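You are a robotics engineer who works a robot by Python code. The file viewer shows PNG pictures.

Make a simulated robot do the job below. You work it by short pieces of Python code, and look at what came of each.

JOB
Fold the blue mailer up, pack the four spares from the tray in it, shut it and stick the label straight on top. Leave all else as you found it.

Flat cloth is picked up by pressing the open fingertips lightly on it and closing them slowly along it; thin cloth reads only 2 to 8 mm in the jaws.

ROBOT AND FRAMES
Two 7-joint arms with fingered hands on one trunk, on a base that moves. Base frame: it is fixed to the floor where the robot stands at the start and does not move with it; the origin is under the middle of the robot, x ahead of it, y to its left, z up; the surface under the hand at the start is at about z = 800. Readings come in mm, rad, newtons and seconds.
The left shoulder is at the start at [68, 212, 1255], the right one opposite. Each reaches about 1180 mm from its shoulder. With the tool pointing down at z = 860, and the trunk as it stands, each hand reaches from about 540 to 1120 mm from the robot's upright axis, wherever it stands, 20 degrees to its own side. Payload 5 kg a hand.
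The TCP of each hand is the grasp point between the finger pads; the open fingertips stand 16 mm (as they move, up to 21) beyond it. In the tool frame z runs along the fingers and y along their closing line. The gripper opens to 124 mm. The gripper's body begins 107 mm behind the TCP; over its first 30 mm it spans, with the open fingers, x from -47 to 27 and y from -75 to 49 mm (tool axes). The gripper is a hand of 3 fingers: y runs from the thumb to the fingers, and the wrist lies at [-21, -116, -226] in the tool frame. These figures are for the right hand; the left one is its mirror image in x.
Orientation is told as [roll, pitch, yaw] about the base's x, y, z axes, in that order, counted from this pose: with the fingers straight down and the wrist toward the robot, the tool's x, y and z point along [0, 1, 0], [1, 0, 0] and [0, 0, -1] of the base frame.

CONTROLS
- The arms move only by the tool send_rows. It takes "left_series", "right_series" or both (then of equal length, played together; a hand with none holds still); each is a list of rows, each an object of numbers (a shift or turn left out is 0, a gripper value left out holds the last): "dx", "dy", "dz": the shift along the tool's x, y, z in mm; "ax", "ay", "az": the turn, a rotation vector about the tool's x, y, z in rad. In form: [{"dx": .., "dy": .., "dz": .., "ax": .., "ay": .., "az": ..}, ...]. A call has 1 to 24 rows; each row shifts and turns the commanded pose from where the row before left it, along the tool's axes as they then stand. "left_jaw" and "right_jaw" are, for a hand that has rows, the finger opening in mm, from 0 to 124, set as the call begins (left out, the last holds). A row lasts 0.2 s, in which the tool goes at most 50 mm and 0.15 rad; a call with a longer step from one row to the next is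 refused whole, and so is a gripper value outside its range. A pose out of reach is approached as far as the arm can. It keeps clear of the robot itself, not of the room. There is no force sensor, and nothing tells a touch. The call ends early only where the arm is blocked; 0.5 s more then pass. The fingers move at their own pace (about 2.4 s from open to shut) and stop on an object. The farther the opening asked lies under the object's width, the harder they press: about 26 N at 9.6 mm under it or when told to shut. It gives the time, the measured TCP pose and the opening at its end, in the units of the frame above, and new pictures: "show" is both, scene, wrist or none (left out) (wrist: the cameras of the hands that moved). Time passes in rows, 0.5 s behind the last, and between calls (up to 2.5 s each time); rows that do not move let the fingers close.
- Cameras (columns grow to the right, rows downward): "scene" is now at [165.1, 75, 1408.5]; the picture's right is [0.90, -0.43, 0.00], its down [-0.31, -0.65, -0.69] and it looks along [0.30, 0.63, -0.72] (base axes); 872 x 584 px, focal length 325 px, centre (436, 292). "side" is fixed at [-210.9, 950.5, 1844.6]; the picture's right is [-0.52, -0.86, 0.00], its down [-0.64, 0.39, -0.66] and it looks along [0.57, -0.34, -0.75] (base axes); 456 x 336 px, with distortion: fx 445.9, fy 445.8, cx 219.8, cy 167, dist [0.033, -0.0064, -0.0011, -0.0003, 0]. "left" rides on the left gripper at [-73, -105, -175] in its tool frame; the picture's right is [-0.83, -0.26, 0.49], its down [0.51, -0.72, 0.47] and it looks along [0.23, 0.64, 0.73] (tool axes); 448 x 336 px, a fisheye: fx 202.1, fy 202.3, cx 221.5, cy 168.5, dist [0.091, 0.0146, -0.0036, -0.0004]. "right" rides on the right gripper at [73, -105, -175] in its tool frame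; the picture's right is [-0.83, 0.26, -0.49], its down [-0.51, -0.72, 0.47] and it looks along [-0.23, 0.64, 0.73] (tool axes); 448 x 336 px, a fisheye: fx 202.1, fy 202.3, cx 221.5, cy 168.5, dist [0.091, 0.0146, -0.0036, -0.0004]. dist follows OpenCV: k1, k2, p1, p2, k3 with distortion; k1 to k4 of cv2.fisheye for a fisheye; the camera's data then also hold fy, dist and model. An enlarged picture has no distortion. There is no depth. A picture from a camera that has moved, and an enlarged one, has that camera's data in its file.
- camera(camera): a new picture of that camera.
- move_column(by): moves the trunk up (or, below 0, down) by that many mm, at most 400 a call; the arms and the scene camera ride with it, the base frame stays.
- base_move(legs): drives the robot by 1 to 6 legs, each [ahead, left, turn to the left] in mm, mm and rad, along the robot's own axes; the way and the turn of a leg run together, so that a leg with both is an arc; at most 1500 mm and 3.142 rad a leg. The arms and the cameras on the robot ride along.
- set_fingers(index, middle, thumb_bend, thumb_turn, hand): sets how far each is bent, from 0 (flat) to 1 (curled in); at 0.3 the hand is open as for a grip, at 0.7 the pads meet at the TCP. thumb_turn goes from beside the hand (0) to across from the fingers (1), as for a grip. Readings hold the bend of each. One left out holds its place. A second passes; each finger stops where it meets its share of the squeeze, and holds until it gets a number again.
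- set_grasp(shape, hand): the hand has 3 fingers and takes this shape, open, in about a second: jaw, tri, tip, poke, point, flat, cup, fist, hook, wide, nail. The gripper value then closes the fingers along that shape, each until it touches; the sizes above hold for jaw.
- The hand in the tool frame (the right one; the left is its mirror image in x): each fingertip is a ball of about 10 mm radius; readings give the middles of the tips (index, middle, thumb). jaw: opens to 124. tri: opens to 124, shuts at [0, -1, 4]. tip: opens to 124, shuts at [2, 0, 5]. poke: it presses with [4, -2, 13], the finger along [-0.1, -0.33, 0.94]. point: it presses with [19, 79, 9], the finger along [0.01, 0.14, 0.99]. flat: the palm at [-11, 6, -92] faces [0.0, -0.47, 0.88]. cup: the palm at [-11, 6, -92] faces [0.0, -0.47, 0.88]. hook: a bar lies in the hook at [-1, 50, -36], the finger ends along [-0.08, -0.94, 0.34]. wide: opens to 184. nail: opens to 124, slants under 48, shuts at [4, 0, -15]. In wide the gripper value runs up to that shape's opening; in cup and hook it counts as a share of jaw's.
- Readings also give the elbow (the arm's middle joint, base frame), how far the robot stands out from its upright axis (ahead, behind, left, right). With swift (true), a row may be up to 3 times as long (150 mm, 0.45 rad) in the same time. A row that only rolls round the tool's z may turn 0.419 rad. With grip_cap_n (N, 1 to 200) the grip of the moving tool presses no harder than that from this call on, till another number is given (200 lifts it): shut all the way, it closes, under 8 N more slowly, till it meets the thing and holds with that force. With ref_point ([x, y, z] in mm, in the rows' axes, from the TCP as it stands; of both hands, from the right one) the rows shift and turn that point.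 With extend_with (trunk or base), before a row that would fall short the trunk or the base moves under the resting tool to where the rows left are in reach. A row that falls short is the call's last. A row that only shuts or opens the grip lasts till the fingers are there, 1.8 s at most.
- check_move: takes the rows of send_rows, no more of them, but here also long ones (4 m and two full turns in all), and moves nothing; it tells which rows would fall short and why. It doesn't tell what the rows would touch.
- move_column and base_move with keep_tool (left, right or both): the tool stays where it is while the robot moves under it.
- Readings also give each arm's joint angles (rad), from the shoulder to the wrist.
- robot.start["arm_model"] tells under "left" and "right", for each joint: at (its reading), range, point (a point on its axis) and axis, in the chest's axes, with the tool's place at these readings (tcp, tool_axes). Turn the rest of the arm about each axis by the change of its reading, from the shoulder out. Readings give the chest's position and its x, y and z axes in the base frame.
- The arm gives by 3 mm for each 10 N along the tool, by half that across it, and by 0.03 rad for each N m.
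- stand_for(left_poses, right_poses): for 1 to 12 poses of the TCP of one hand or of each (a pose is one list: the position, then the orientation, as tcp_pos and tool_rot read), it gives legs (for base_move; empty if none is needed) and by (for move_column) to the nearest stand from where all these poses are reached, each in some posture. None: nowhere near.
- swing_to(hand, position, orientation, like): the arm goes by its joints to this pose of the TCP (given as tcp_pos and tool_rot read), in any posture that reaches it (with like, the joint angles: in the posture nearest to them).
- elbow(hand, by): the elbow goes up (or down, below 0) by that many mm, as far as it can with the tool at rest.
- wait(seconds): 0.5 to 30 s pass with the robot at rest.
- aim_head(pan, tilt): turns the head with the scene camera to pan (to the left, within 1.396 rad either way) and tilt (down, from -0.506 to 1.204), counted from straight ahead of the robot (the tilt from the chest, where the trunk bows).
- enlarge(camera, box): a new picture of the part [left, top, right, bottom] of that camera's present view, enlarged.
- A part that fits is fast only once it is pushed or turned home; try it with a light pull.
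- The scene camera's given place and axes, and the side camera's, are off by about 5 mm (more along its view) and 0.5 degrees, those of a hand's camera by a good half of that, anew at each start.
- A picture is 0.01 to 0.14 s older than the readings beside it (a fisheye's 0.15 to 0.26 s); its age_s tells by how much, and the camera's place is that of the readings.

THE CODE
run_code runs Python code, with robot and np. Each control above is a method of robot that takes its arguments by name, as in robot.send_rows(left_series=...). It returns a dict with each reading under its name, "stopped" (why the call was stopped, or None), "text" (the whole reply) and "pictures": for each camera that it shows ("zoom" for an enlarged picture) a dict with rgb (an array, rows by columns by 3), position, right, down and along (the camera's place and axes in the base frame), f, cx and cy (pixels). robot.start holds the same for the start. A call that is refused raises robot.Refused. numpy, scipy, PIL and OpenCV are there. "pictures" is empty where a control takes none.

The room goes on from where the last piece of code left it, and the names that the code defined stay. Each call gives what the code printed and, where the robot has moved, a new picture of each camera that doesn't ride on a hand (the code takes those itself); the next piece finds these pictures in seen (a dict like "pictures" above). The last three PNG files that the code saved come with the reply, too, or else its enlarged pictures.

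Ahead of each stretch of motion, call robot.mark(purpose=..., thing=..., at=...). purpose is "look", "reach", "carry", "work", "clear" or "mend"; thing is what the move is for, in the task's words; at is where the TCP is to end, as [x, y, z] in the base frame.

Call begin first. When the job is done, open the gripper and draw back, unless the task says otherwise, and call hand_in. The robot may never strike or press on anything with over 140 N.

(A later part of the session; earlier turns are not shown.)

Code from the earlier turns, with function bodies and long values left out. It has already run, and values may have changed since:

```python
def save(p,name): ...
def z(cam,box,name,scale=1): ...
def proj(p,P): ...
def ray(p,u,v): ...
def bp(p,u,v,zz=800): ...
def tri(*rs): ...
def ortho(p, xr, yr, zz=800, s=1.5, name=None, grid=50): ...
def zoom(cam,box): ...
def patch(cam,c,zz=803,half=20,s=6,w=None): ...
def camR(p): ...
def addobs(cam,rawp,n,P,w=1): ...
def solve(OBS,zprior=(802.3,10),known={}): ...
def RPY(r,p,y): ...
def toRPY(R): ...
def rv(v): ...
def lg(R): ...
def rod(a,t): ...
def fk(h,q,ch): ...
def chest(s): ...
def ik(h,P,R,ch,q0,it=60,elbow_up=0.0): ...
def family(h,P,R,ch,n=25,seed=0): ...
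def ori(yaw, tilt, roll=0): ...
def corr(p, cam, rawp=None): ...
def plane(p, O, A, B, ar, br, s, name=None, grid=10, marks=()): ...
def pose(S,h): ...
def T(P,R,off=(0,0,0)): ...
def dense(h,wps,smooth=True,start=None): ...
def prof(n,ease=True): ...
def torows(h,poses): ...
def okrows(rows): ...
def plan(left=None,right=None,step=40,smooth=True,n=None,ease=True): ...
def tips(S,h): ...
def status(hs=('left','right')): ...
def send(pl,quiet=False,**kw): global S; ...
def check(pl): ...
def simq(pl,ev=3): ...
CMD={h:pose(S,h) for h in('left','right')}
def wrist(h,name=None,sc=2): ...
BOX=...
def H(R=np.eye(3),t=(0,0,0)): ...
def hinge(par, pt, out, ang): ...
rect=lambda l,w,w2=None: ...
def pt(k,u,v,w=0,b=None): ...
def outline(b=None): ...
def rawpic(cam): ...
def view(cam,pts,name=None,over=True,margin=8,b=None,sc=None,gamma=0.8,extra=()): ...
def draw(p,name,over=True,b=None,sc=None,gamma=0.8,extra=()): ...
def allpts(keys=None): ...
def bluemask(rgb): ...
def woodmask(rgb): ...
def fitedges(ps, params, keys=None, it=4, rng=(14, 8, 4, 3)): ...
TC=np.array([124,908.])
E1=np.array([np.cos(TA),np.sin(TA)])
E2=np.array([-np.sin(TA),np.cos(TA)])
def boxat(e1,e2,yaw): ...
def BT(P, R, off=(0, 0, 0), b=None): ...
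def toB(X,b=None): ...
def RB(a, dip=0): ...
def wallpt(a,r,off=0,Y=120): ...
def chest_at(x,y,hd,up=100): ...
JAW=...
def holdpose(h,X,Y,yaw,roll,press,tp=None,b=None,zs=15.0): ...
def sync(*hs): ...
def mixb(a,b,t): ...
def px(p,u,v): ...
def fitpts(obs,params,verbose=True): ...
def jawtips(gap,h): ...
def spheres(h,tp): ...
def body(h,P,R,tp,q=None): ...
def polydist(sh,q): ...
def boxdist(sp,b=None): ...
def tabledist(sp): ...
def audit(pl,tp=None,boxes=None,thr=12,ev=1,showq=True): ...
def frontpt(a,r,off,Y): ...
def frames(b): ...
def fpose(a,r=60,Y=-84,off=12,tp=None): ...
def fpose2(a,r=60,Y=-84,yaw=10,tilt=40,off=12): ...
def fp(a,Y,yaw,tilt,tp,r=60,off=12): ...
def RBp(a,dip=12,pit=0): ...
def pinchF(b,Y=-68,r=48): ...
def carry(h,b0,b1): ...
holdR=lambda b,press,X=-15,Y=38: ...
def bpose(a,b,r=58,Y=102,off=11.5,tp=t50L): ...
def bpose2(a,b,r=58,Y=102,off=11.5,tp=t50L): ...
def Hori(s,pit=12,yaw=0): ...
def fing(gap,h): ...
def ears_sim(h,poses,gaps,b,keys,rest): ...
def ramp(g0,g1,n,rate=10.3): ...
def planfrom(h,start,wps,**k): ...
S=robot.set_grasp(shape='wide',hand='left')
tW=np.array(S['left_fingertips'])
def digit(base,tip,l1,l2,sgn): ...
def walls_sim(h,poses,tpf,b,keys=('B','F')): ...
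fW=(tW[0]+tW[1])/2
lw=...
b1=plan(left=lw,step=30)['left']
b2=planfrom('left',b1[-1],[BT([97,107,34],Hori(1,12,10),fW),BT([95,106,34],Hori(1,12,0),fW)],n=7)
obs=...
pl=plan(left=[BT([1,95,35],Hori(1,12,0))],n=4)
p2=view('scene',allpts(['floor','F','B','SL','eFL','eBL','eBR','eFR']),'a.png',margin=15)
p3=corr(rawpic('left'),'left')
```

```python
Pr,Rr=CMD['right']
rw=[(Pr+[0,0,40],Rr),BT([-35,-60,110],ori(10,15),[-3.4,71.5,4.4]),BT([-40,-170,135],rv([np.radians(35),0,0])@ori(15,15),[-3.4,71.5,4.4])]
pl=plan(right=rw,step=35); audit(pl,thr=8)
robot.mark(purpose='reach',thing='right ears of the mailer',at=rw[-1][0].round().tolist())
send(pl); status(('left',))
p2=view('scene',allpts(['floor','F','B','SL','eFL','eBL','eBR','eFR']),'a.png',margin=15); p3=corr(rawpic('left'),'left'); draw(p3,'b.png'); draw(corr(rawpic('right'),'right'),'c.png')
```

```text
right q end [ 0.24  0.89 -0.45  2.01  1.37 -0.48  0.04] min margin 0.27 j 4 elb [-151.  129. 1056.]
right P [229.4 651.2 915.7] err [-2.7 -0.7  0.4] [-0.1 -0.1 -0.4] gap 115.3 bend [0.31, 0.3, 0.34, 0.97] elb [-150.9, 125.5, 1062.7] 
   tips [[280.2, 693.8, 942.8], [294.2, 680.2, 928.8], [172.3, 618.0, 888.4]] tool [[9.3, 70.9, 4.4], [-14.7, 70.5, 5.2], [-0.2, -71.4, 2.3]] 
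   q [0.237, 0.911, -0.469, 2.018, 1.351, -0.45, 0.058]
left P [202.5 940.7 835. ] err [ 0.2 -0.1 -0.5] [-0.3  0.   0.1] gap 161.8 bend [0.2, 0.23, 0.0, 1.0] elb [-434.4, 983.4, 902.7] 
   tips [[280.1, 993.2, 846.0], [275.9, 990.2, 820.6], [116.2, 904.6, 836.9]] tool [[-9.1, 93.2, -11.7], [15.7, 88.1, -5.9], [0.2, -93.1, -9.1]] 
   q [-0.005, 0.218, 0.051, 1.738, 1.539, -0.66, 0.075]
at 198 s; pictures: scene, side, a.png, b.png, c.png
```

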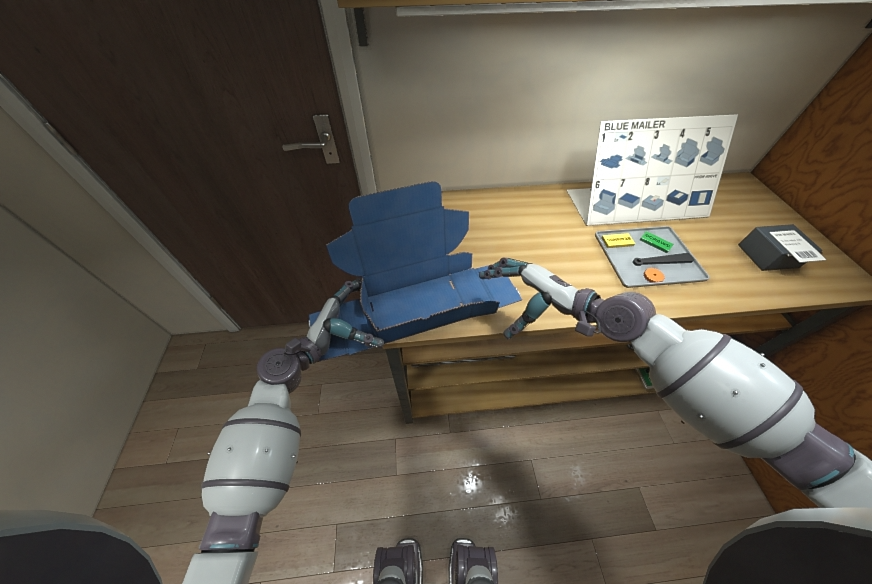

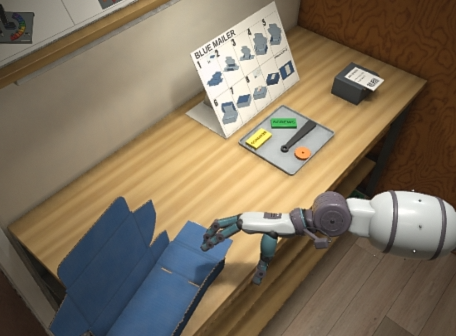

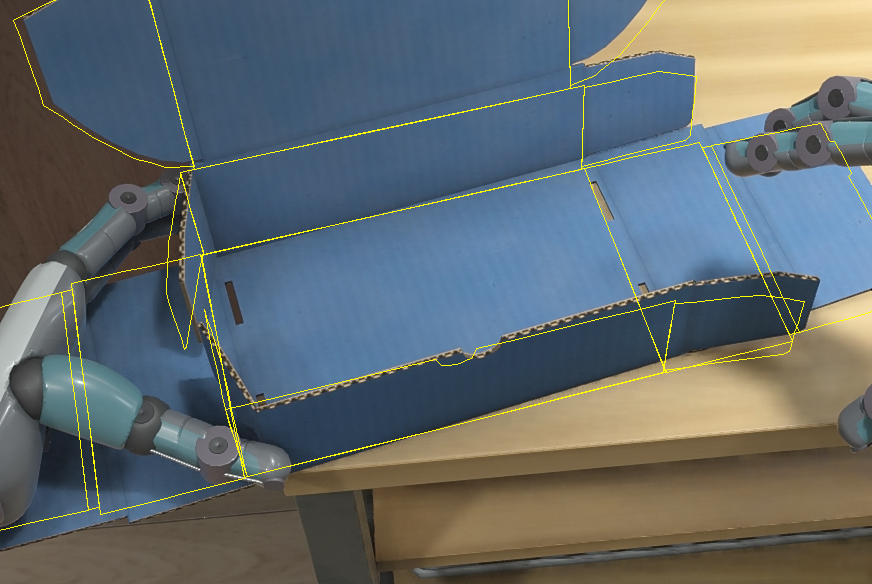

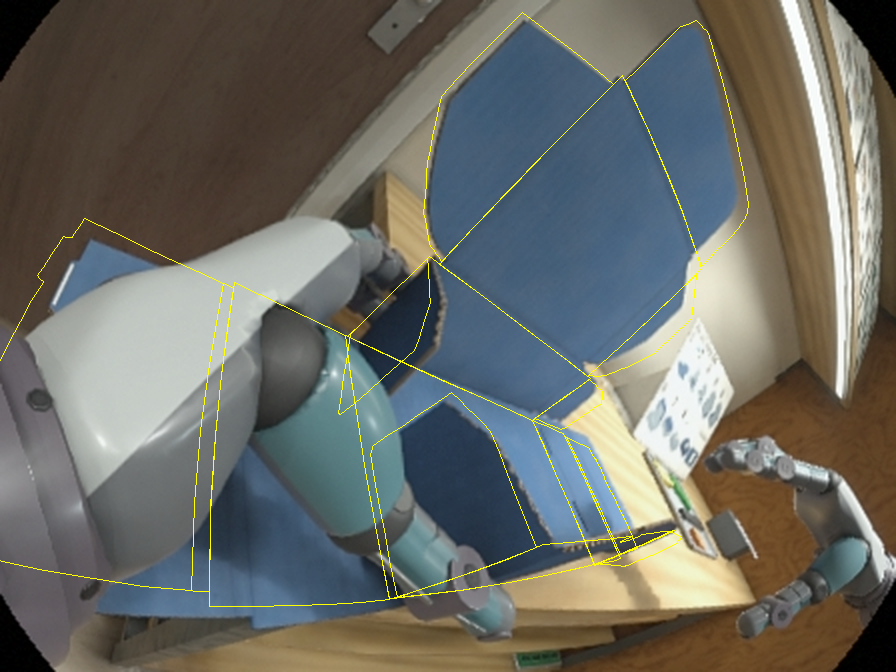

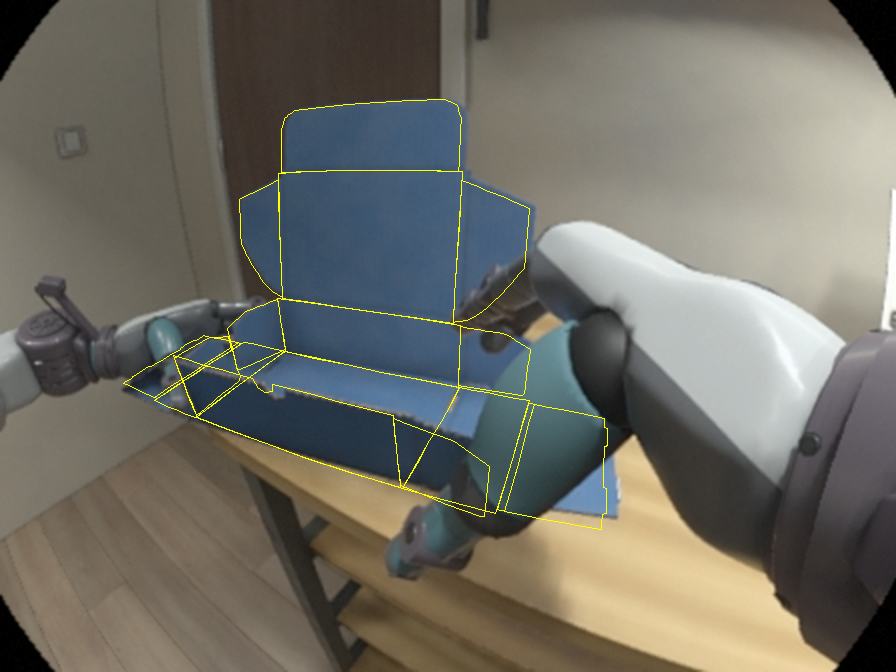

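```python
obs=[(p2,(202,324),'eFL',(72.3,59)),(p2,(256,409),'F',(76,-118.3)),(p2,(462,351),'F',(76,-11)),(p2,(498,341),'F',(76,11)),(p2,(182,288),'eBL',(72.3,-59)),(p2,(695,57),'eBR',(72.3,59)),(p2,(239,324),'floor',(26,114.7)),(p2,(228,282),'floor',(57,114.7)),(p2,(609,221),'floor',(26,-114.7)),(p2,(595,182),'floor',(57,-114.7)),(p2,(818,280),'eFR',(72.3,-59)),(p2,(130,522),'SL',(76.7,77.5)),(p3,(524,22),'dL',(66,-120)),(p3,(433,256),'B',(74.5,118)),(p3,(91,240),'iL',(73.5,-71))]
fitpts(obs,['x','y','yaw','F','B','eFL','eBL','eFR','lid','SL'])
print(toB(tips(S,'left')))
c=np.array([BOX['x'],BOX['y']])-TC; print(c@E1,c@E2)
p5=view('scene',[pt('F',0,-118),pt('F',76,-118),pt('F',0,-90),pt('SL',40,60)],'a.png',over=False); p6=view('left',[pt('B',0,118),pt('B',76,118),tips(S,'left')[0],tips(S,'left')[1]],'b.png',over=False,margin=20); draw(p2,'c.png')
```

```text
{'x': 252.05, 'y': 848.89, 'yaw': 31.03, 'F': 87.81, 'B': 83.66, 'eFL': 78.08, 'eBL': 74.24, 'eFR': -7.74, 'lid': -3.91, 'SL': 0.16} res [1.6 1.2 0.8 2.  1.6 0.4 0.  0.3 0.6 1.9 1.1 0.7 0.6 3.2 1.4]
[[ 98.46 109.19  45.51]
 [ 93.26 108.81  20.06]
 [-87.67 117.77  36.43]]
103.85051926426169 -95.42465220551351
at 202 s; pictures: a.png, b.png, c.png
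```

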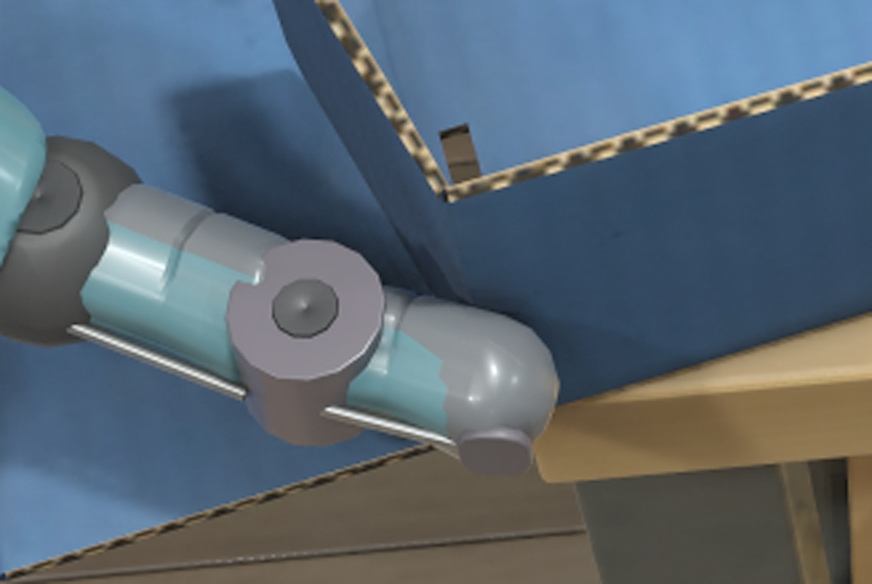

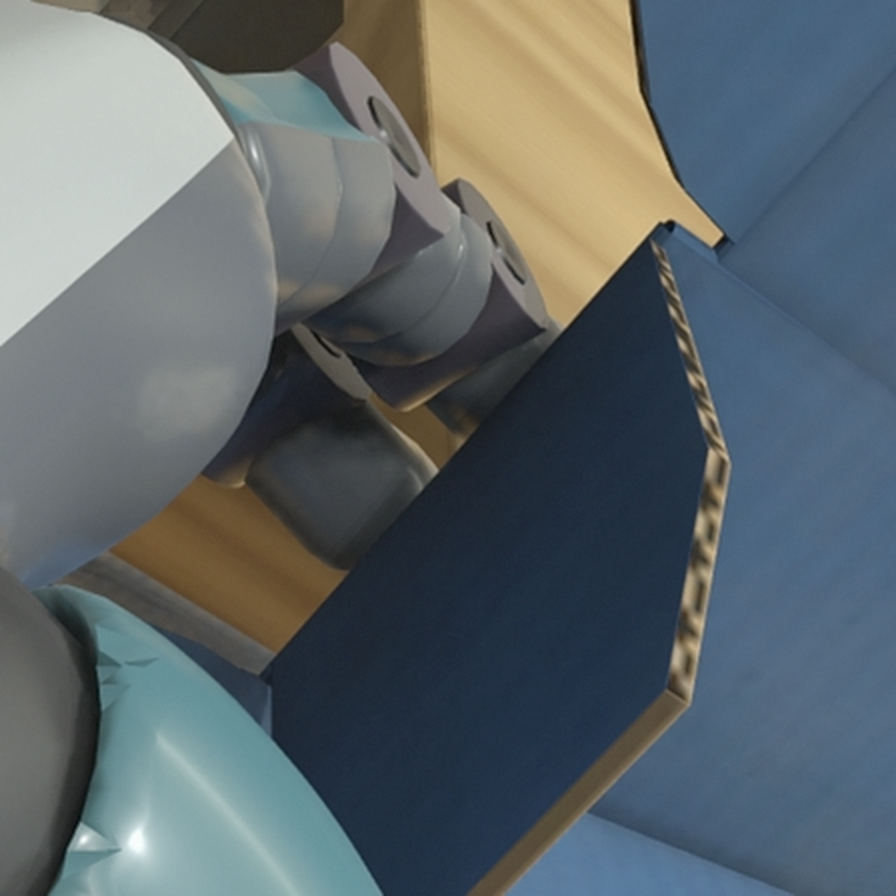

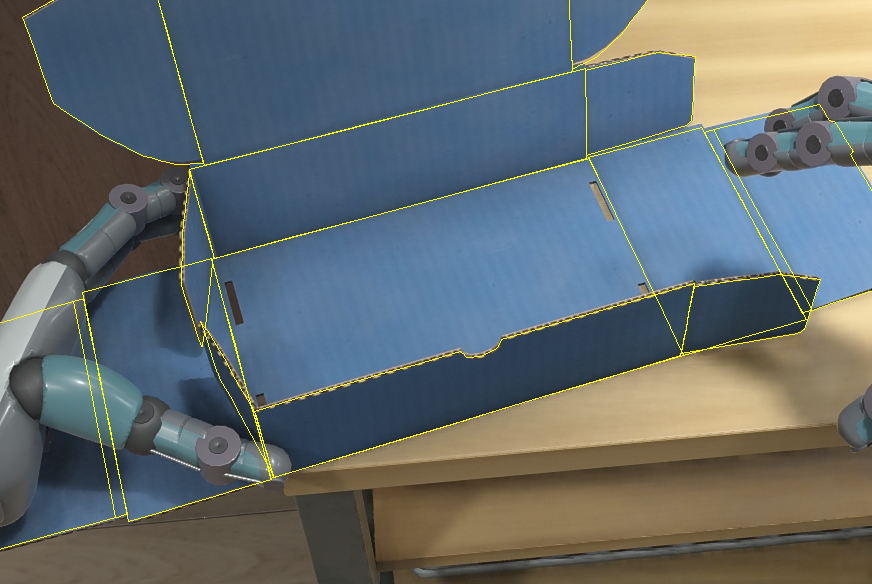

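```python
fR=fing(124,'right')
rw=[BT([45,-222,95],Hori(-1,32,5),fR),BT([104,-208,48],Hori(-1,20,12),fR),BT([103,-150,39],Hori(-1,17,15),fR),BT([97,-107,38],Hori(-1,17,16),fR)]
r1=plan(right=rw,step=30); audit(r1,thr=10)
B0=dict(BOX); C=boxat(100,-150,-2.2); print(C['x'],C['y'])
sv=dict(CMD); CMD['right']=r1['right'][-1]
Pl,Rl=CMD['left']; CMD['left']=(Pl+rv([0,0,np.radians(BOX['yaw'])])@[1,-5,0],Rl)
wl=[carry('left',B0,mixb(B0,C,t)) for t in(.25,.5,.75,1)]; wr=[carry('right',B0,mixb(B0,C,t)) for t in(.25,.5,.75,1)]
CMD.update(sv)
n=14; both={'left':plan(left=wl,n=n)['left'],'right':planfrom('right',r1['right'][-1],wr,n=n)}
full={'left':[CMD['left']]*len(r1['right'])+both['left'],'right':r1['right']+both['right']}
check(full); audit(full,thr=-100,ev=100)
print(tabledist(body('right',*both['right'][-1],JAW['right'])),tabledist(body('left',*both['left'][-1],S['left_fingertips'])))
```

```text
8 r eBR 5 index
9 r eBR -1 index
10 r B 3 index; r eBR -5 index
11 r B 0 index; r eBR -6 index
right q end [ 0.78  0.41 -0.62  0.96  2.04 -1.27 -0.34] min margin 0.54 j 4 elb [  30.  363. 1013.]
265.0672350186797 795.7501215849898
26 rows: every row is in reach
left fingertips at the last pose, as now bent (base frame): [[367.0, 896.0, 846.0], [367.0, 899.0, 821.0], [183.0, 913.0, 838.0]]
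right fingertips at the last pose, as now bent (base frame): [[354.0, 686.0, 852.0], [356.0, 680.0, 829.0], [217.0, 648.0, 844.0]]
left q end [ 0.42  0.29 -0.14  1.29  1.74 -1.16 -0.13] min margin 0.62 j 2 elb [-251. 1048.  927.]
right q end [ 0.27  0.66 -0.42  1.59  2.01 -0.59 -0.09] min margin 0.54 j 4 elb [-151.  213.  982.]
(np.float64(17.01985403062804), 'middle') (np.float64(10.869761644304049), 'middle')
at 205 s; pictures: scene, side
```

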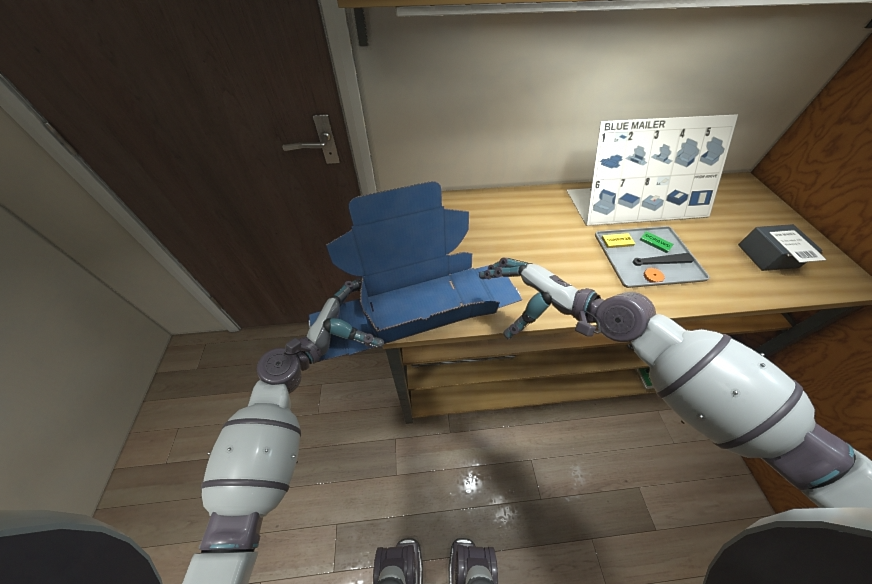

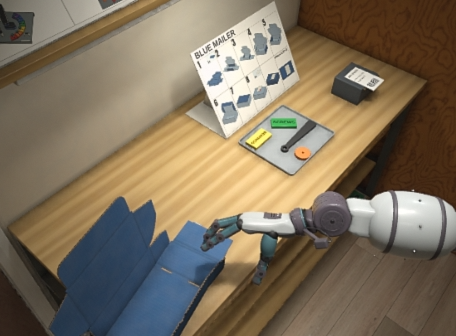

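```python
robot.mark(purpose='reach',thing='back wall of the mailer, right end',at=r1['right'][-1][0].round().tolist())
send(r1,quiet=True)
p2=view('scene',allpts(['floor','F','B','SL','eFL','eBL','eBR','eFR']),'a.png',margin=15)
robot.mark(purpose='carry',thing='blue mailer, turned so that the right flap overhangs',at=both['right'][-1][0].round().tolist())
send(both); BOX.update(x=C['x'],y=C['y'],yaw=C['yaw'],eBR=10)
p2=view('scene',allpts(['floor','F','B','SL','eFL','eBL','eBR','eFR','iR']),'b.png',margin=15); p1=view('side',allpts(['floor','F','B','eBR','eFR','iR','dR']),'c.png')
```

```text
left P [274.9 897.1 835.3] err [ 0.3  2.2 -0.2] [-0.4  0.3  0.1] gap 167.5 bend [0.21, 0.21, 0.0, 1.0] elb [-249.8, 1050.7, 925.5] 
   tips [[367.3, 898.1, 845.2], [368.1, 900.4, 821.5], [181.2, 916.3, 838.0]] tool [[-8.3, 91.9, -11.0], [15.4, 92.6, -8.6], [0.0, -95.0, -11.1]] 
   q [0.419, 0.291, -0.134, 1.29, 1.74, -1.161, -0.129]
right P [287.1 662.9 844.2] err [-1.7 -1.5  0.6] [ 0.  -0.3 -0.2] gap 115.2 bend [0.3, 0.3, 0.34, 0.97] elb [-157.1, 214.6, 979.0] 
   tips [[356.2, 685.2, 853.0], [355.5, 680.2, 829.0], [217.2, 648.1, 842.9]] tool [[9.6, 72.5, 2.7], [-14.7, 70.5, 5.2], [-0.2, -71.4, 2.3]] 
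   q [0.258, 0.648, -0.393, 1.604, 1.986, -0.593, -0.086]
at 216 s; pictures: scene, side, a.png, b.png, c.png
```

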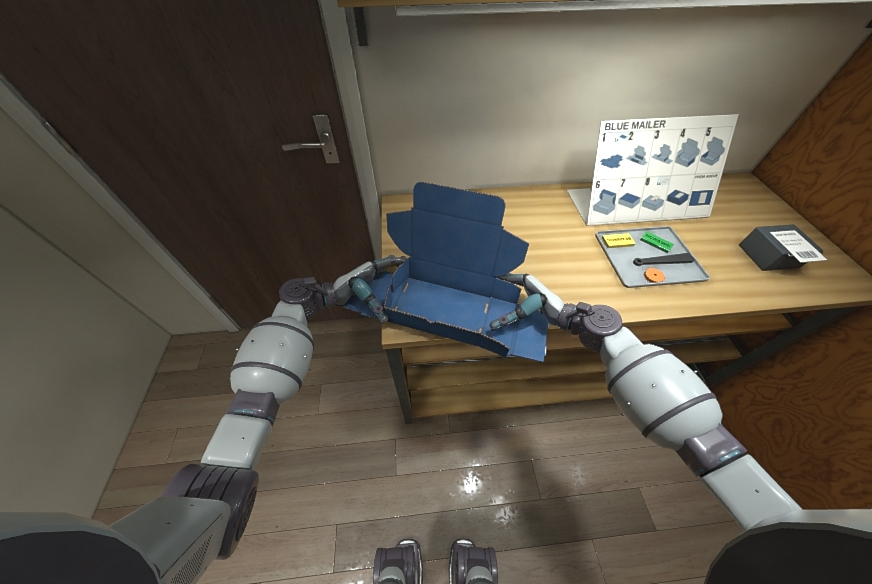

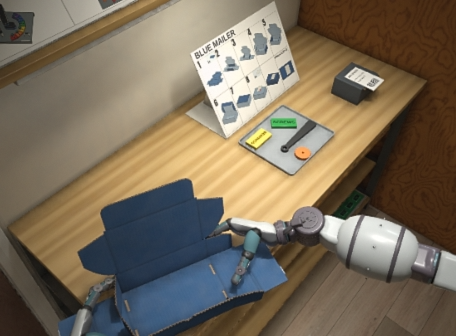

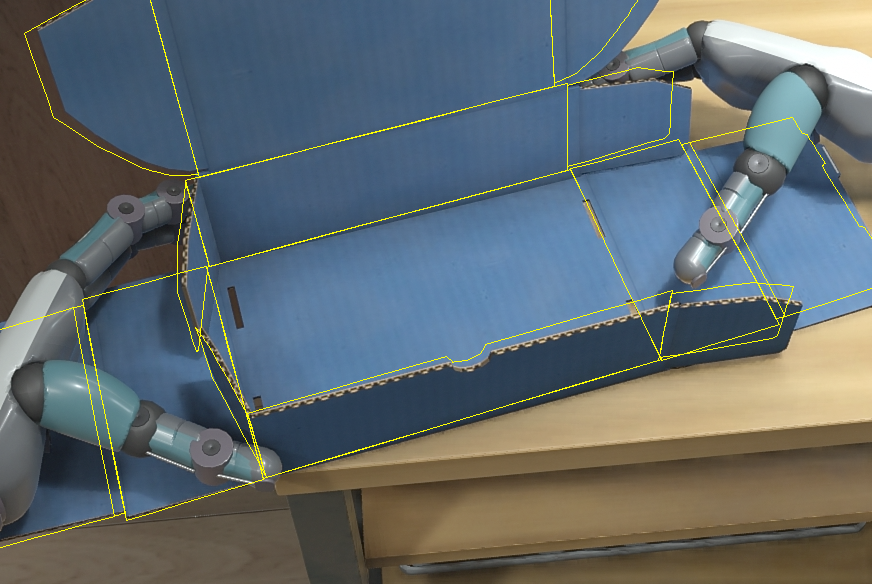

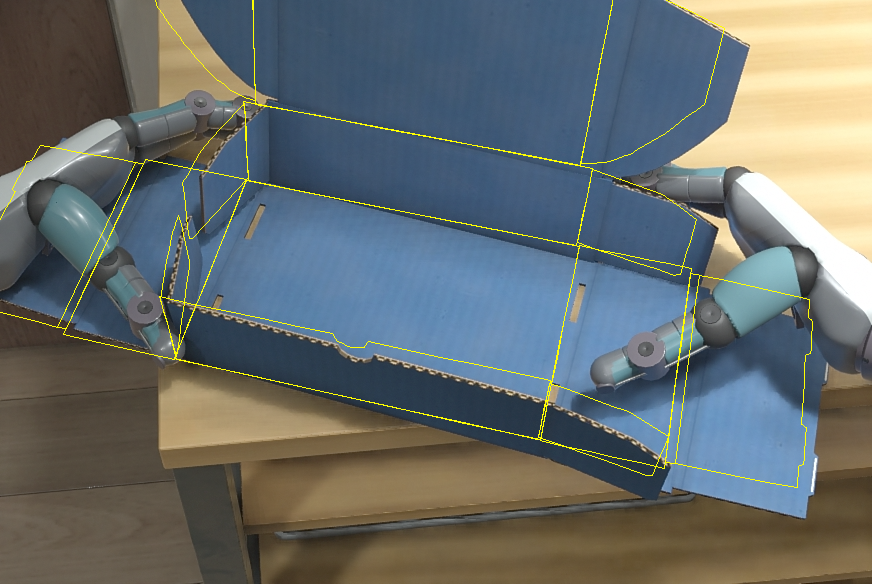

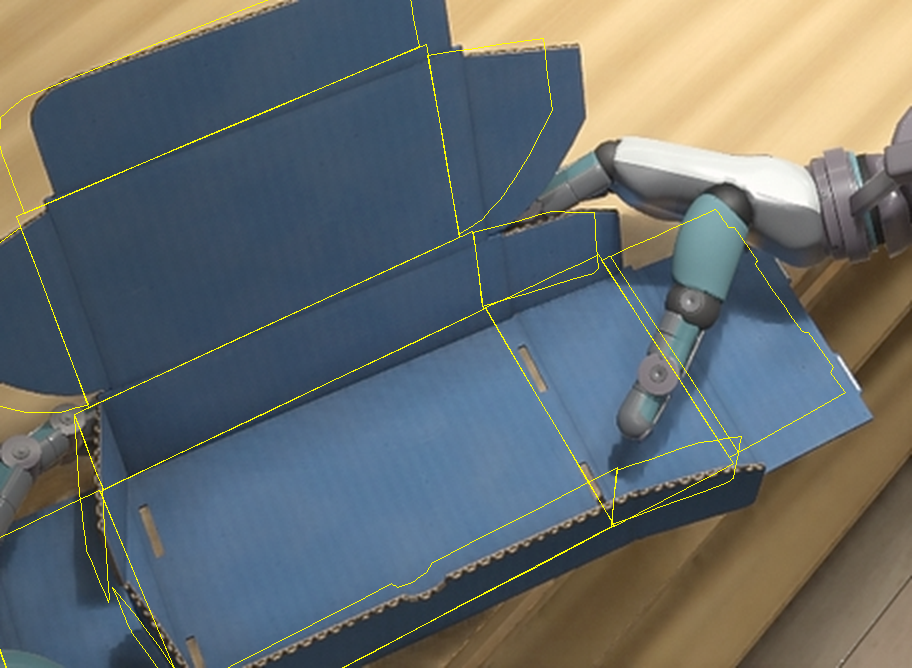

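```python
obs=[(p2,(186,216),'eFL',(72.3,59)),(p2,(168,301),'F',(76,-118.3)),(p2,(338,346),'F',(76,-11)),(p2,(374,357),'F',(76,11)),(p2,(201,171),'eBL',(72.3,-59)),(p2,(716,230),'eBR',(72.3,59)),(p2,(248,239),'floor',(26,114.7)),(p2,(262,205),'floor',(57,114.7)),(p2,(573,321),'floor',(26,-114.7)),(p2,(582,284),'floor',(57,-114.7)),(p2,(667,464),'eFR',(72.3,-59)),(p2,(806,518),'iR',(73.5,-71)),(p2,(749,46),'dR',(66,120)),(p2,(268,102),'B',(74.5,118)),
(p1,(578,44),'dR',(66,120)),(p1,(462,46),'lid',(150,-110)),(p1,(872,419),'iR',(73.5,-71)),(p1,(544,390),'floor',(26,-114.7)),(p1,(523,346),'floor',(57,-114.7)),(p1,(159,557),'floor',(26,114.7)),(p1,(143,506),'floor',(57,114.7)),(p1,(765,466),'eFR',(72.3,-59))]
fitpts(obs,['x','y','yaw','F','B','eFL','eBL','eFR','eBR','lid'])
print(toB(tips(S,'left'))); print(toB(tips(S,'right')))
c=np.array([BOX['x'],BOX['y']])-TC; print(c@E1,c@E2)
draw(p2,'a.png'); p6=view('left',allpts(['floor','F','B','eFL','eBL']),'b.png',margin=10)
```

```text
{'x': 259.25, 'y': 786.82, 'yaw': -5.24, 'F': 85.92, 'B': 78.93, 'eFL': 75.35, 'eBL': 73.88, 'eFR': -9.2, 'eBR': 5.32, 'lid': 2.34} res [0.1 0.7 0.4 1.  0.6 1.2 0.9 0.5 0.8 0.7 2.9 1.7 0.9 1.7 0.  1.  1.1 0.7 1.4 1.4 0.1 1.5]
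[[ 97.43 120.68  44.68]
 [ 98.   123.08  20.97]
 [-89.51 121.79  37.5 ]]
[[ 105.86  -92.31   52.52]
 [ 105.63  -97.4    28.54]
 [ -29.2  -141.93   42.41]]
91.73134331294513 -156.72432980875237
at 218 s; pictures: a.png, b.png
```

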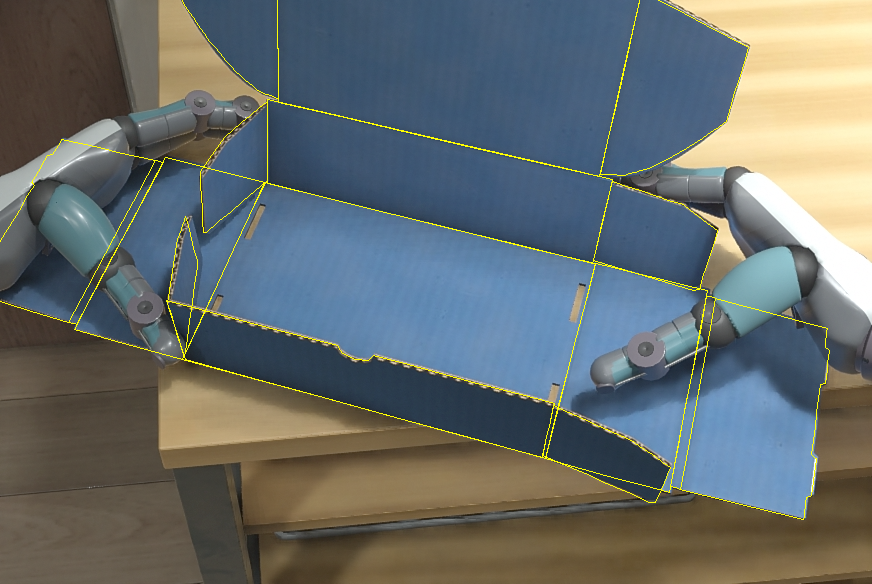

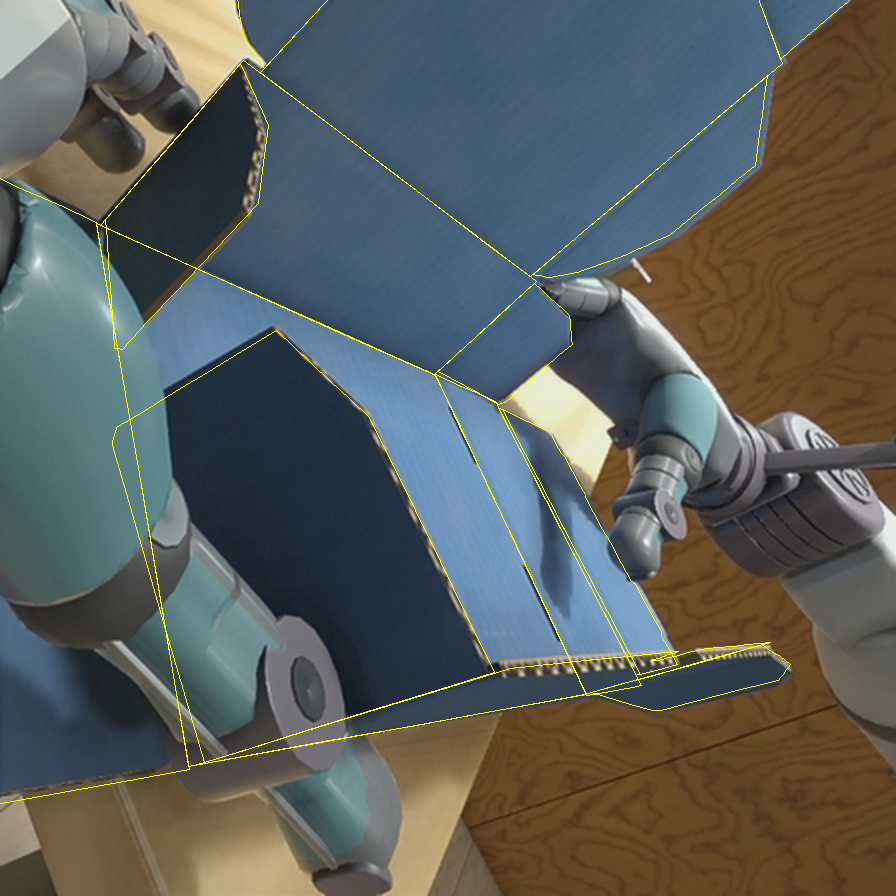

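```python
tWR=np.array([[9.3,102.7,-18.8],[-15.9,102.6,-18.2],[0.2,-103.5,-20.4]]); fWR=(tWR[0]+tWR[1])/2
rw=[BT([104,-150,40],Hori(-1,17,14),fR),BT([88,-212,40],Hori(-1,16,10),fR)]
pl=plan(right=rw,left=[BT([3,100,35],Hori(1,12,0))],step=28); audit(pl,thr=4)
print(toB(CMD['left'][0]))
st=pl['right'][-1]; sp=body('right',*st,tWR); print({k:(round(d),l) for k,(d,l) in boxdist(sp).items() if d<25},tabledist(sp),toB(st[0]+tWR@st[1].T))
e1=planfrom('right',st,[BT([-2,-160,42],Hori(-1,15,0))],n=5)
for P,R in e1: sp=body('right',P,R,tWR); print({k:(round(d),l) for k,(d,l) in boxdist(sp).items() if d<12},tabledist(sp),toB(P+tWR@R.T).round().tolist())
```

```text
0 l F -2 thumb; l B -0 index; l eFL -2 thumb; l eBL 0 index
1 l F -3 thumb; l B -2 index; l eFL -3 thumb; l eBL -2 index
2 l F -4 thumb; l B -5 index; l eFL -4 thumb; l eBL -5 index; r eBR 2 index
3 l F -4 thumb; l B -5 index; l eFL -4 thumb; l eBL -5 index
left q end [ 0.41  0.29 -0.14  1.31  1.73 -1.15 -0.12] min margin 0.69 j 2 elb [-255. 1045.  924.]
right q end [ 0.01  0.71 -0.18  1.7   2.1  -0.55 -0.16] min margin 0.76 j 5 elb [-240.  168.  997.]
[  5.46 109.04  35.  ]
{} (np.float64(24.797801351106727), 'middle') [[ 121.57 -225.58   59.19]
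 [ 122.58 -231.87   34.8 ]
 [ -80.8  -265.37   50.88]]
{} (np.float64(24.342476525019265), 'middle') [[119.0, -219.0, 59.0], [120.0, -225.0, 34.0], [-84.0, -254.0, 50.0]]
{} (np.float64(23.49945093030965), 'middle') [[114.0, -206.0, 58.0], [114.0, -212.0, 33.0], [-91.0, -232.0, 50.0]]
{'eFR': (10, 'thumb')} (np.float64(22.63699006022489), 'middle') [[109.0, -194.0, 57.0], [109.0, -200.0, 33.0], [-97.0, -211.0, 49.0]]
{'eFR': (-1, 'thumb'), 'eBR': (5, 'index')} (np.float64(21.75527875797104), 'middle') [[103.0, -181.0, 56.0], [103.0, -187.0, 32.0], [-103.0, -189.0, 48.0]]
{'eFR': (-3, 'thumb'), 'eBR': (0, 'index')} (np.float64(21.352285982869716), 'middle') [[101.0, -176.0, 56.0], [101.0, -182.0, 31.0], [-106.0, -180.0, 47.0]]
at 218 s; pictures: none, as the robot has not moved
```

```python
import inspect
print(JAW)
status()
pS=view('scene',allpts(['floor','F','B','eFR','eBR','eFL','eBL','SL','SR','iR']),'a.png')
pD=view('side',allpts(['floor','F','B','eFR','eBR','eFL','eBL','SL','SR','iR','iL','lid','tuck']),'b.png')
```

```text
{'right': array([[  8.7,  71.1,   4.4],
       [-15.5,  71.9,   4.4],
       [ -0.2, -72. ,   1.9]]), 'left': array([[ -8.8,  70.3,   4.2],
       [ 15.9,  70.2,   4.7],
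       [ -0.3, -72.8,   2.1]])}
left P [274.9 897.1 835.3] err [ 0.3  2.2 -0.2] [-0.4  0.3  0.1] gap 167.5 bend [0.21, 0.21, 0.0, 1.0] elb [-249.8, 1050.7, 925.5] 
   tips [[367.3, 898.1, 845.2], [368.1, 900.4, 821.5], [181.2, 916.3, 838.0]] tool [[-8.3, 91.9, -11.0], [15.4, 92.6, -8.6], [0.0, -95.0, -11.1]] 
   q [0.419, 0.291, -0.134, 1.29, 1.74, -1.161, -0.129]
right P [287.1 662.9 844.2] err [-1.7 -1.5  0.6] [ 0.  -0.3 -0.2] gap 115.2 bend [0.3, 0.3, 0.34, 0.97] elb [-157.1, 214.6, 979.0] 
   tips [[356.2, 685.2, 853.0], [355.5, 680.2, 829.0], [217.2, 648.1, 842.9]] tool [[9.6, 72.5, 2.7], [-14.7, 70.5, 5.2], [-0.2, -71.4, 2.3]] 
   q [0.258, 0.648, -0.393, 1.604, 1.986, -0.593, -0.086]
at 222 s; pictures: a.png, b.png
```

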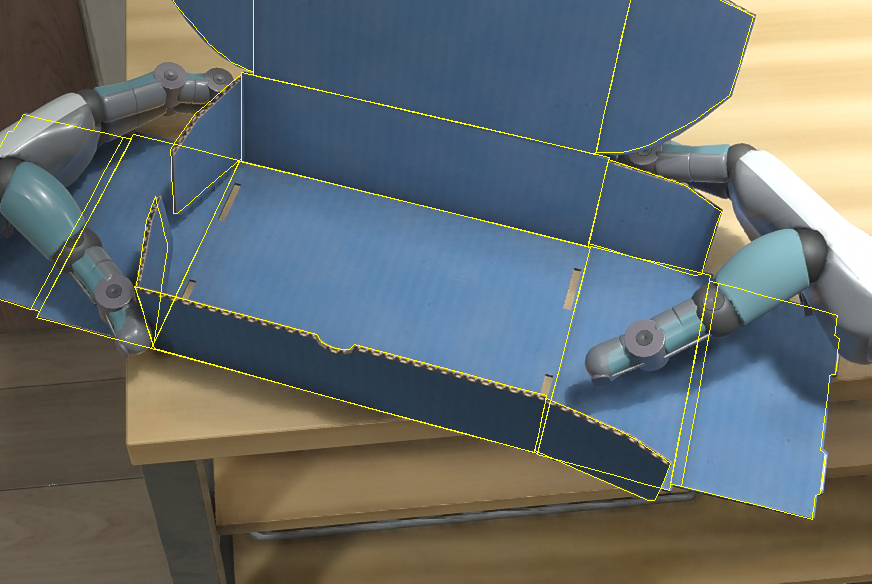

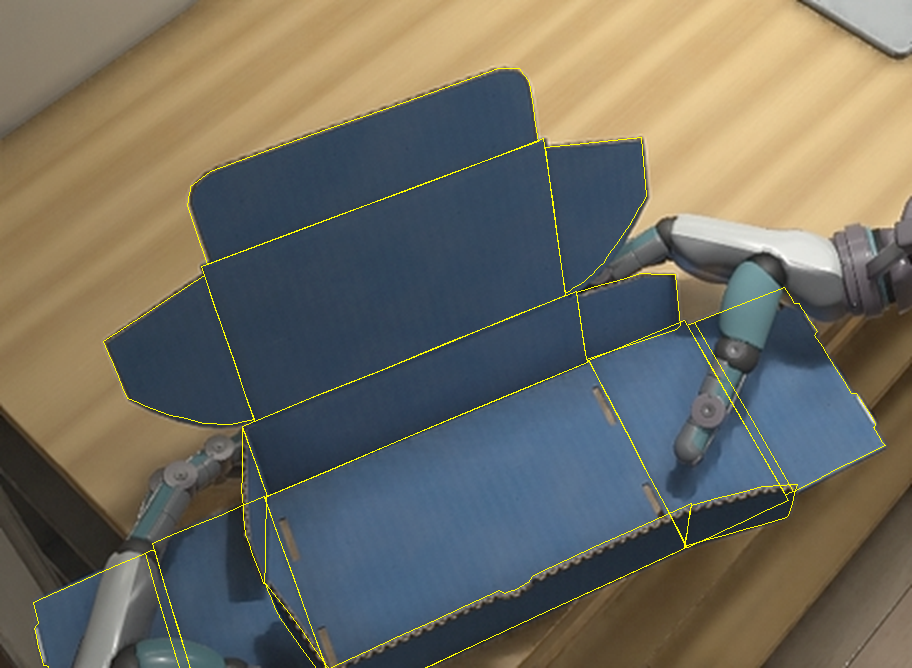

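```python
pl=plan(right=[BT([104,-150,40],Hori(-1,17,14),fR),BT([88,-212,40],Hori(-1,16,10),fR)],left=[BT([3,100,35],Hori(1,12,0))],step=25)
print(len(pl['right']))
audit(pl,thr=6)
print([toB(p[0]).round() for p in pl['right']])
e1=planfrom('right',pl['right'][-1],[BT([-6,-185,42],Hori(-1,15,2)),BT([-6,-160,42],Hori(-1,15,0))],step=20)
for P,R in e1:
    sp=body('right',P,R,tWR); print(toB(P).round(),[(k,round(d,1),l) for k,(d,l) in boxdist(sp).items() if d<10],tabledist(sp))
```

```text
5
0 l F -2 thumb; l B 0 index; l eFL -2 thumb; l eBL 0 index
1 l F -2 thumb; l B -1 index; l eFL -2 thumb; l eBL -1 index
2 l F -4 thumb; l B -3 index; l eFL -4 thumb; l eBL -3 index
3 l F -4 thumb; l B -5 index; l eFL -4 thumb; l eBL -5 index; r eBR 3 index
4 l F -4 thumb; l B -5 index; l eFL -4 thumb; l eBL -5 index
left q end [ 0.41  0.29 -0.14  1.31  1.73 -1.15 -0.12] min margin 0.69 j 2 elb [-255. 1045.  924.]
right q end [ 0.01  0.71 -0.17  1.7   2.1  -0.55 -0.16] min margin 0.76 j 5 elb [-240.  168.  996.]
[array([  40., -135.,   44.]), array([  36., -162.,   45.]), array([  31., -190.,   45.]), array([  22., -216.,   45.]), array([  18., -228.,   45.])]
[   8. -217.   44.] [] (np.float64(23.407118110148303), 'middle')
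[  -4. -195.   42.] [] (np.float64(21.647564783444523), 'middle')
[  -7. -171.   42.] [('eFR', np.float64(5.8), 'thumb'), ('eBR', np.float64(0.0), 'index')] (np.float64(21.352285982869716), 'middle')
[  -6. -160.   42.] [('eFR', np.float64(-0.4), 'thumb'), ('eBR', np.float64(-3.5), 'index')] (np.float64(21.352285982869716), 'middle')
at 222 s; pictures: none, as the robot has not moved
```

```python
robot.mark(purpose='reach',thing='right ears of the blue mailer',at=BT([-6,-162,42],Hori(-1,15,0))[0].round().tolist())
ok=send(pl,quiet=True)
S=robot.set_grasp(shape='wide',hand='right'); print(S['stopped'],S['right_fingertips'],S['right_finger_gap'])
pS=view('scene',allpts(['floor','F','B','eFR','eBR','eFL','eBL','SL','SR','iR']),'a.png')
pD=view('side',allpts(['floor','F','B','eFR','eBR','eFL','eBL','SL','SR','iR','iL','lid','tuck']),'b.png')
print(toB(tips(S,'left')).round(),toB(tips(S,'right')).round())
```

```text
None [[8.4, 98.6, -16.8], [-15.5, 98.6, -17.0], [0.9, -103.2, -18.7]] 182.8
[[ 95. 111.  45.]
 [ 95. 113.  21.]
 [-92. 111.  38.]] [[ 115. -226.   60.]
 [ 116. -233.   37.]
 [ -84. -265.   52.]]
at 226 s; pictures: scene, side, a.png, b.png
```

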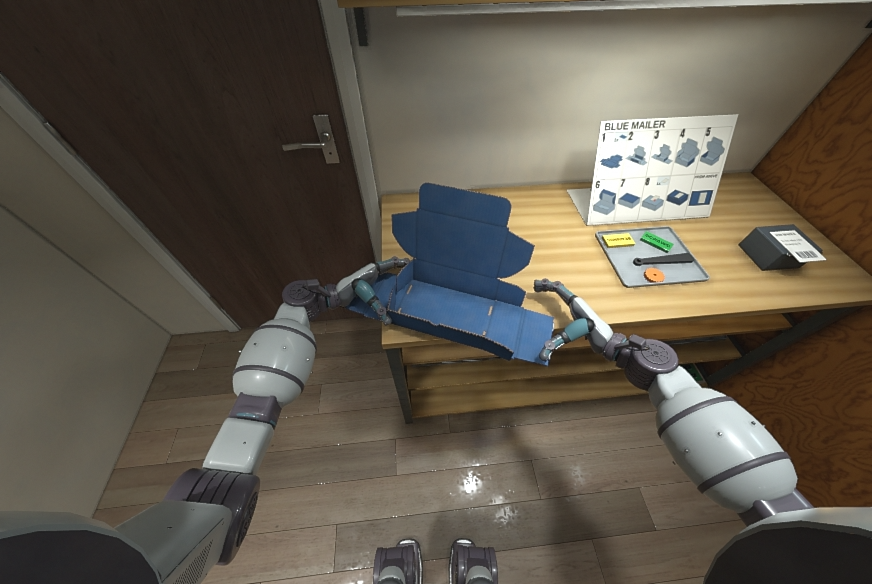

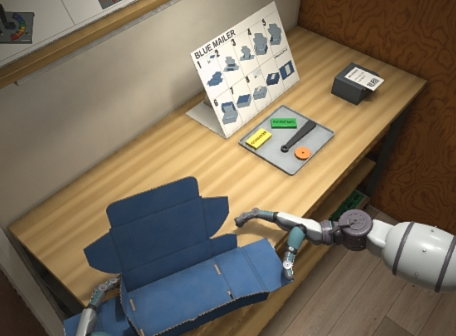

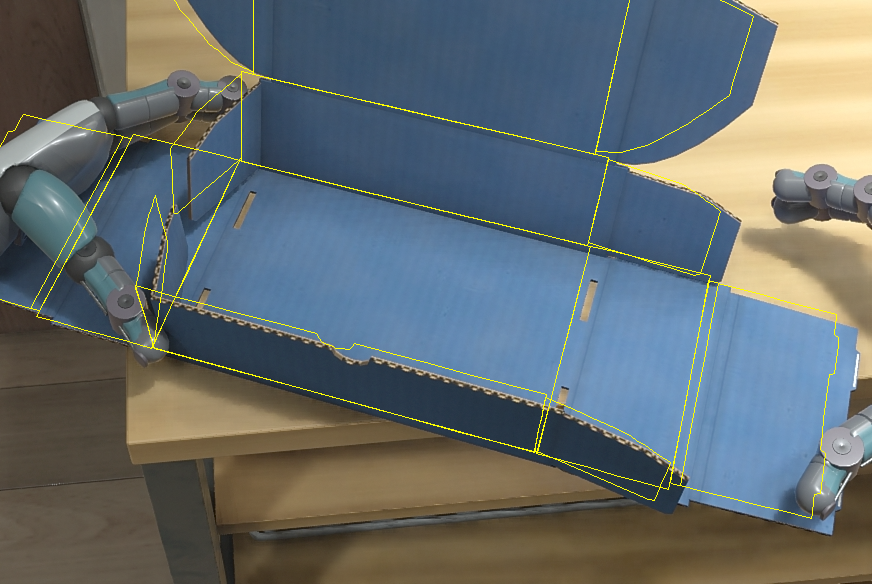

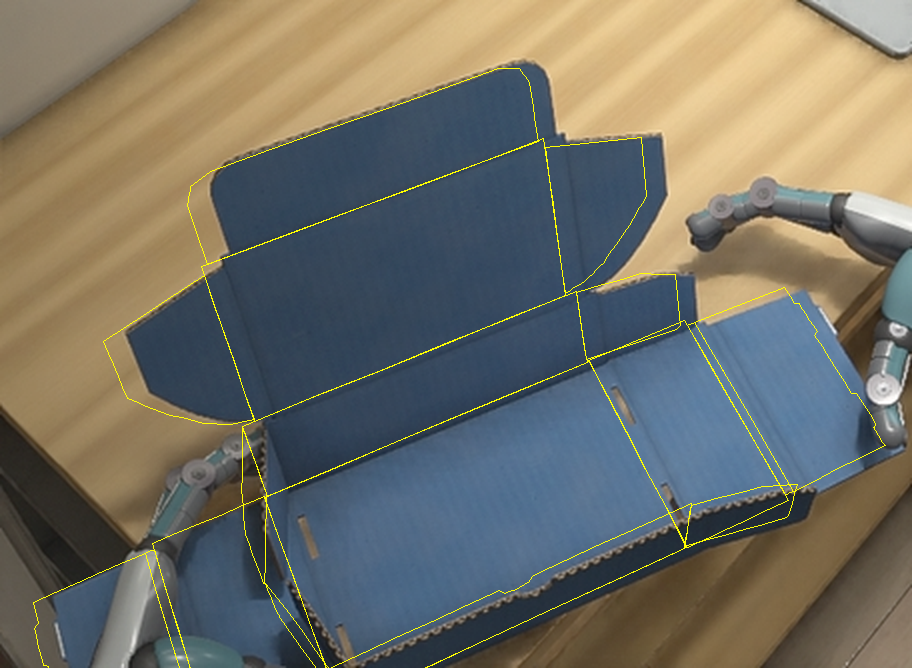

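```python
fitpts([(pS,(245,210),'floor',(41.5,114.7)),(pS,(589,301),'floor',(41.5,-114.7)),(pS,(153,298),'F',(76,118.3)),(pS,(351,365),'F',(65,0)),(pS,(260,82),'B',(74.5,118.3)),
        (pD,(308,537),'floor',(41.5,114.7)),(pD,(623,405),'floor',(41.5,-114.7)),(pD,(521,601),'F',(65,0))],['x','y','yaw','F','B'])
draw(pS,'a.png');draw(pD,'b.png')
```

```text
{'x': 260.43, 'y': 802.01, 'yaw': -24.14, 'F': 76.43, 'B': 106.94} res [ 30.7  34.8 161.9  55.4   4.2  35.4  34.3  44.5]
at 226 s; pictures: a.png, b.png
```

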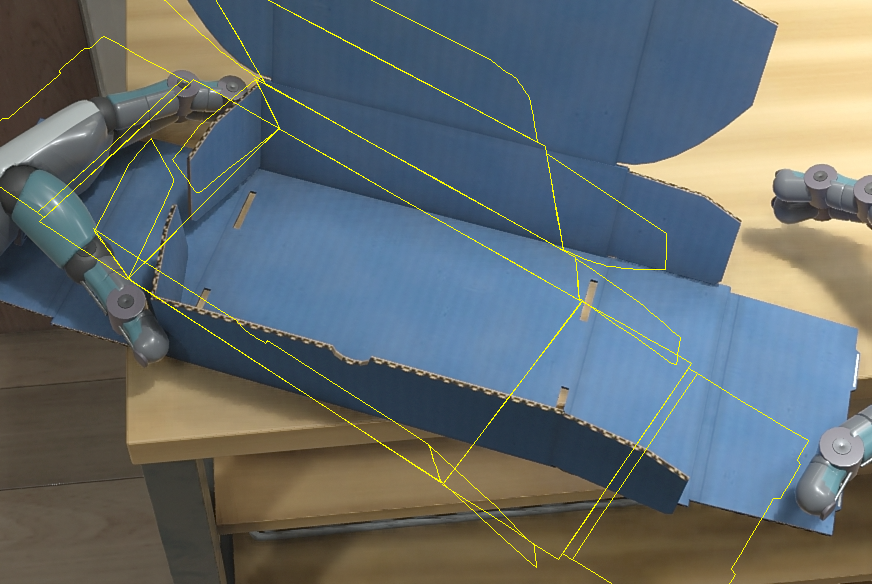

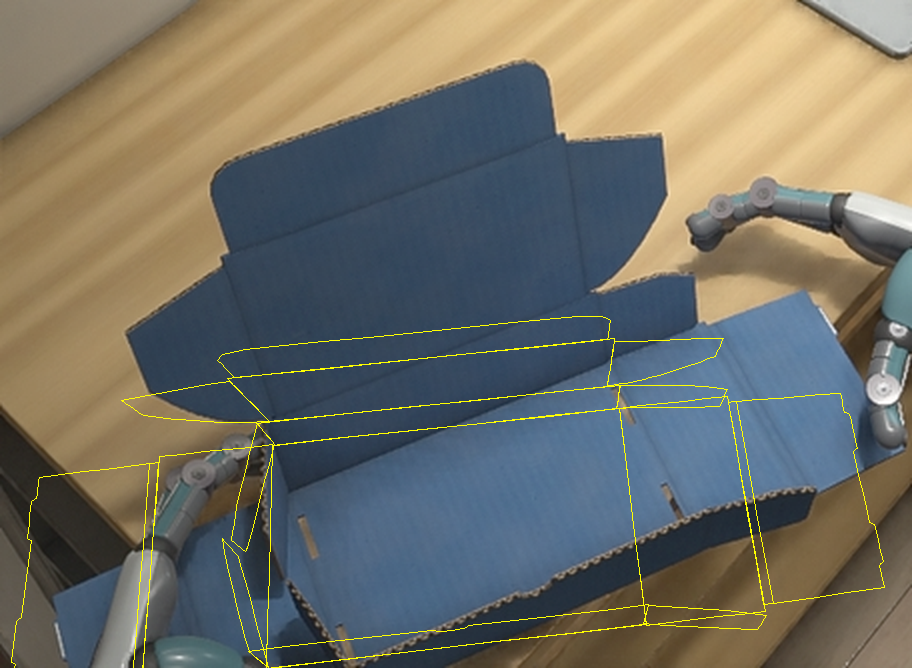

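```python
BOX.update(x=259,y=775,yaw=-5.2,F=86,B=79)
print({k:(toB(pt(k,10,50)).round()) for k in ['F','B','SL','SR','lid','eFL','eBL','eFR','eBR','iR','iL']})
fitpts([(pS,(245,210),'floor',(41.5,114.7)),(pS,(589,301),'floor',(41.5,-114.7)),(pS,(153,298),'F',(76,-118.3)),(pS,(351,365),'F',(65,0)),(pS,(260,82),'B',(74.5,118.3)),
        (pD,(308,537),'floor',(41.5,114.7)),(pD,(623,405),'floor',(41.5,-114.7)),(pD,(521,601),'F',(65,0))],['x','y','yaw','F','B'])
draw(pS,'a.png');draw(pD,'b.png')
```

```text
{'F': array([-78., -50.,  11.]), 'B': array([79., 50., 11.]), 'SL': array([-50., 130.,   2.]), 'SR': array([  50., -130.,    2.]), 'lid': array([93., 50., 85.]), 'eFL': array([-71., 121.,  52.]), 'eBL': array([ 58., 121., -46.]), 'eFR': array([ -75., -128.,  -48.]), 'eBR': array([  86., -128.,   51.]), 'iR': array([  50., -213.,    2.]), 'iL': array([-50., 213.,   2.])}
{'x': 253.7, 'y': 776.43, 'yaw': -6.69, 'F': 83.61, 'B': 81.34} res [1.  1.7 3.8 2.6 1.1 1.9 1.2 9.2]
at 226 s; pictures: a.png, b.png
```

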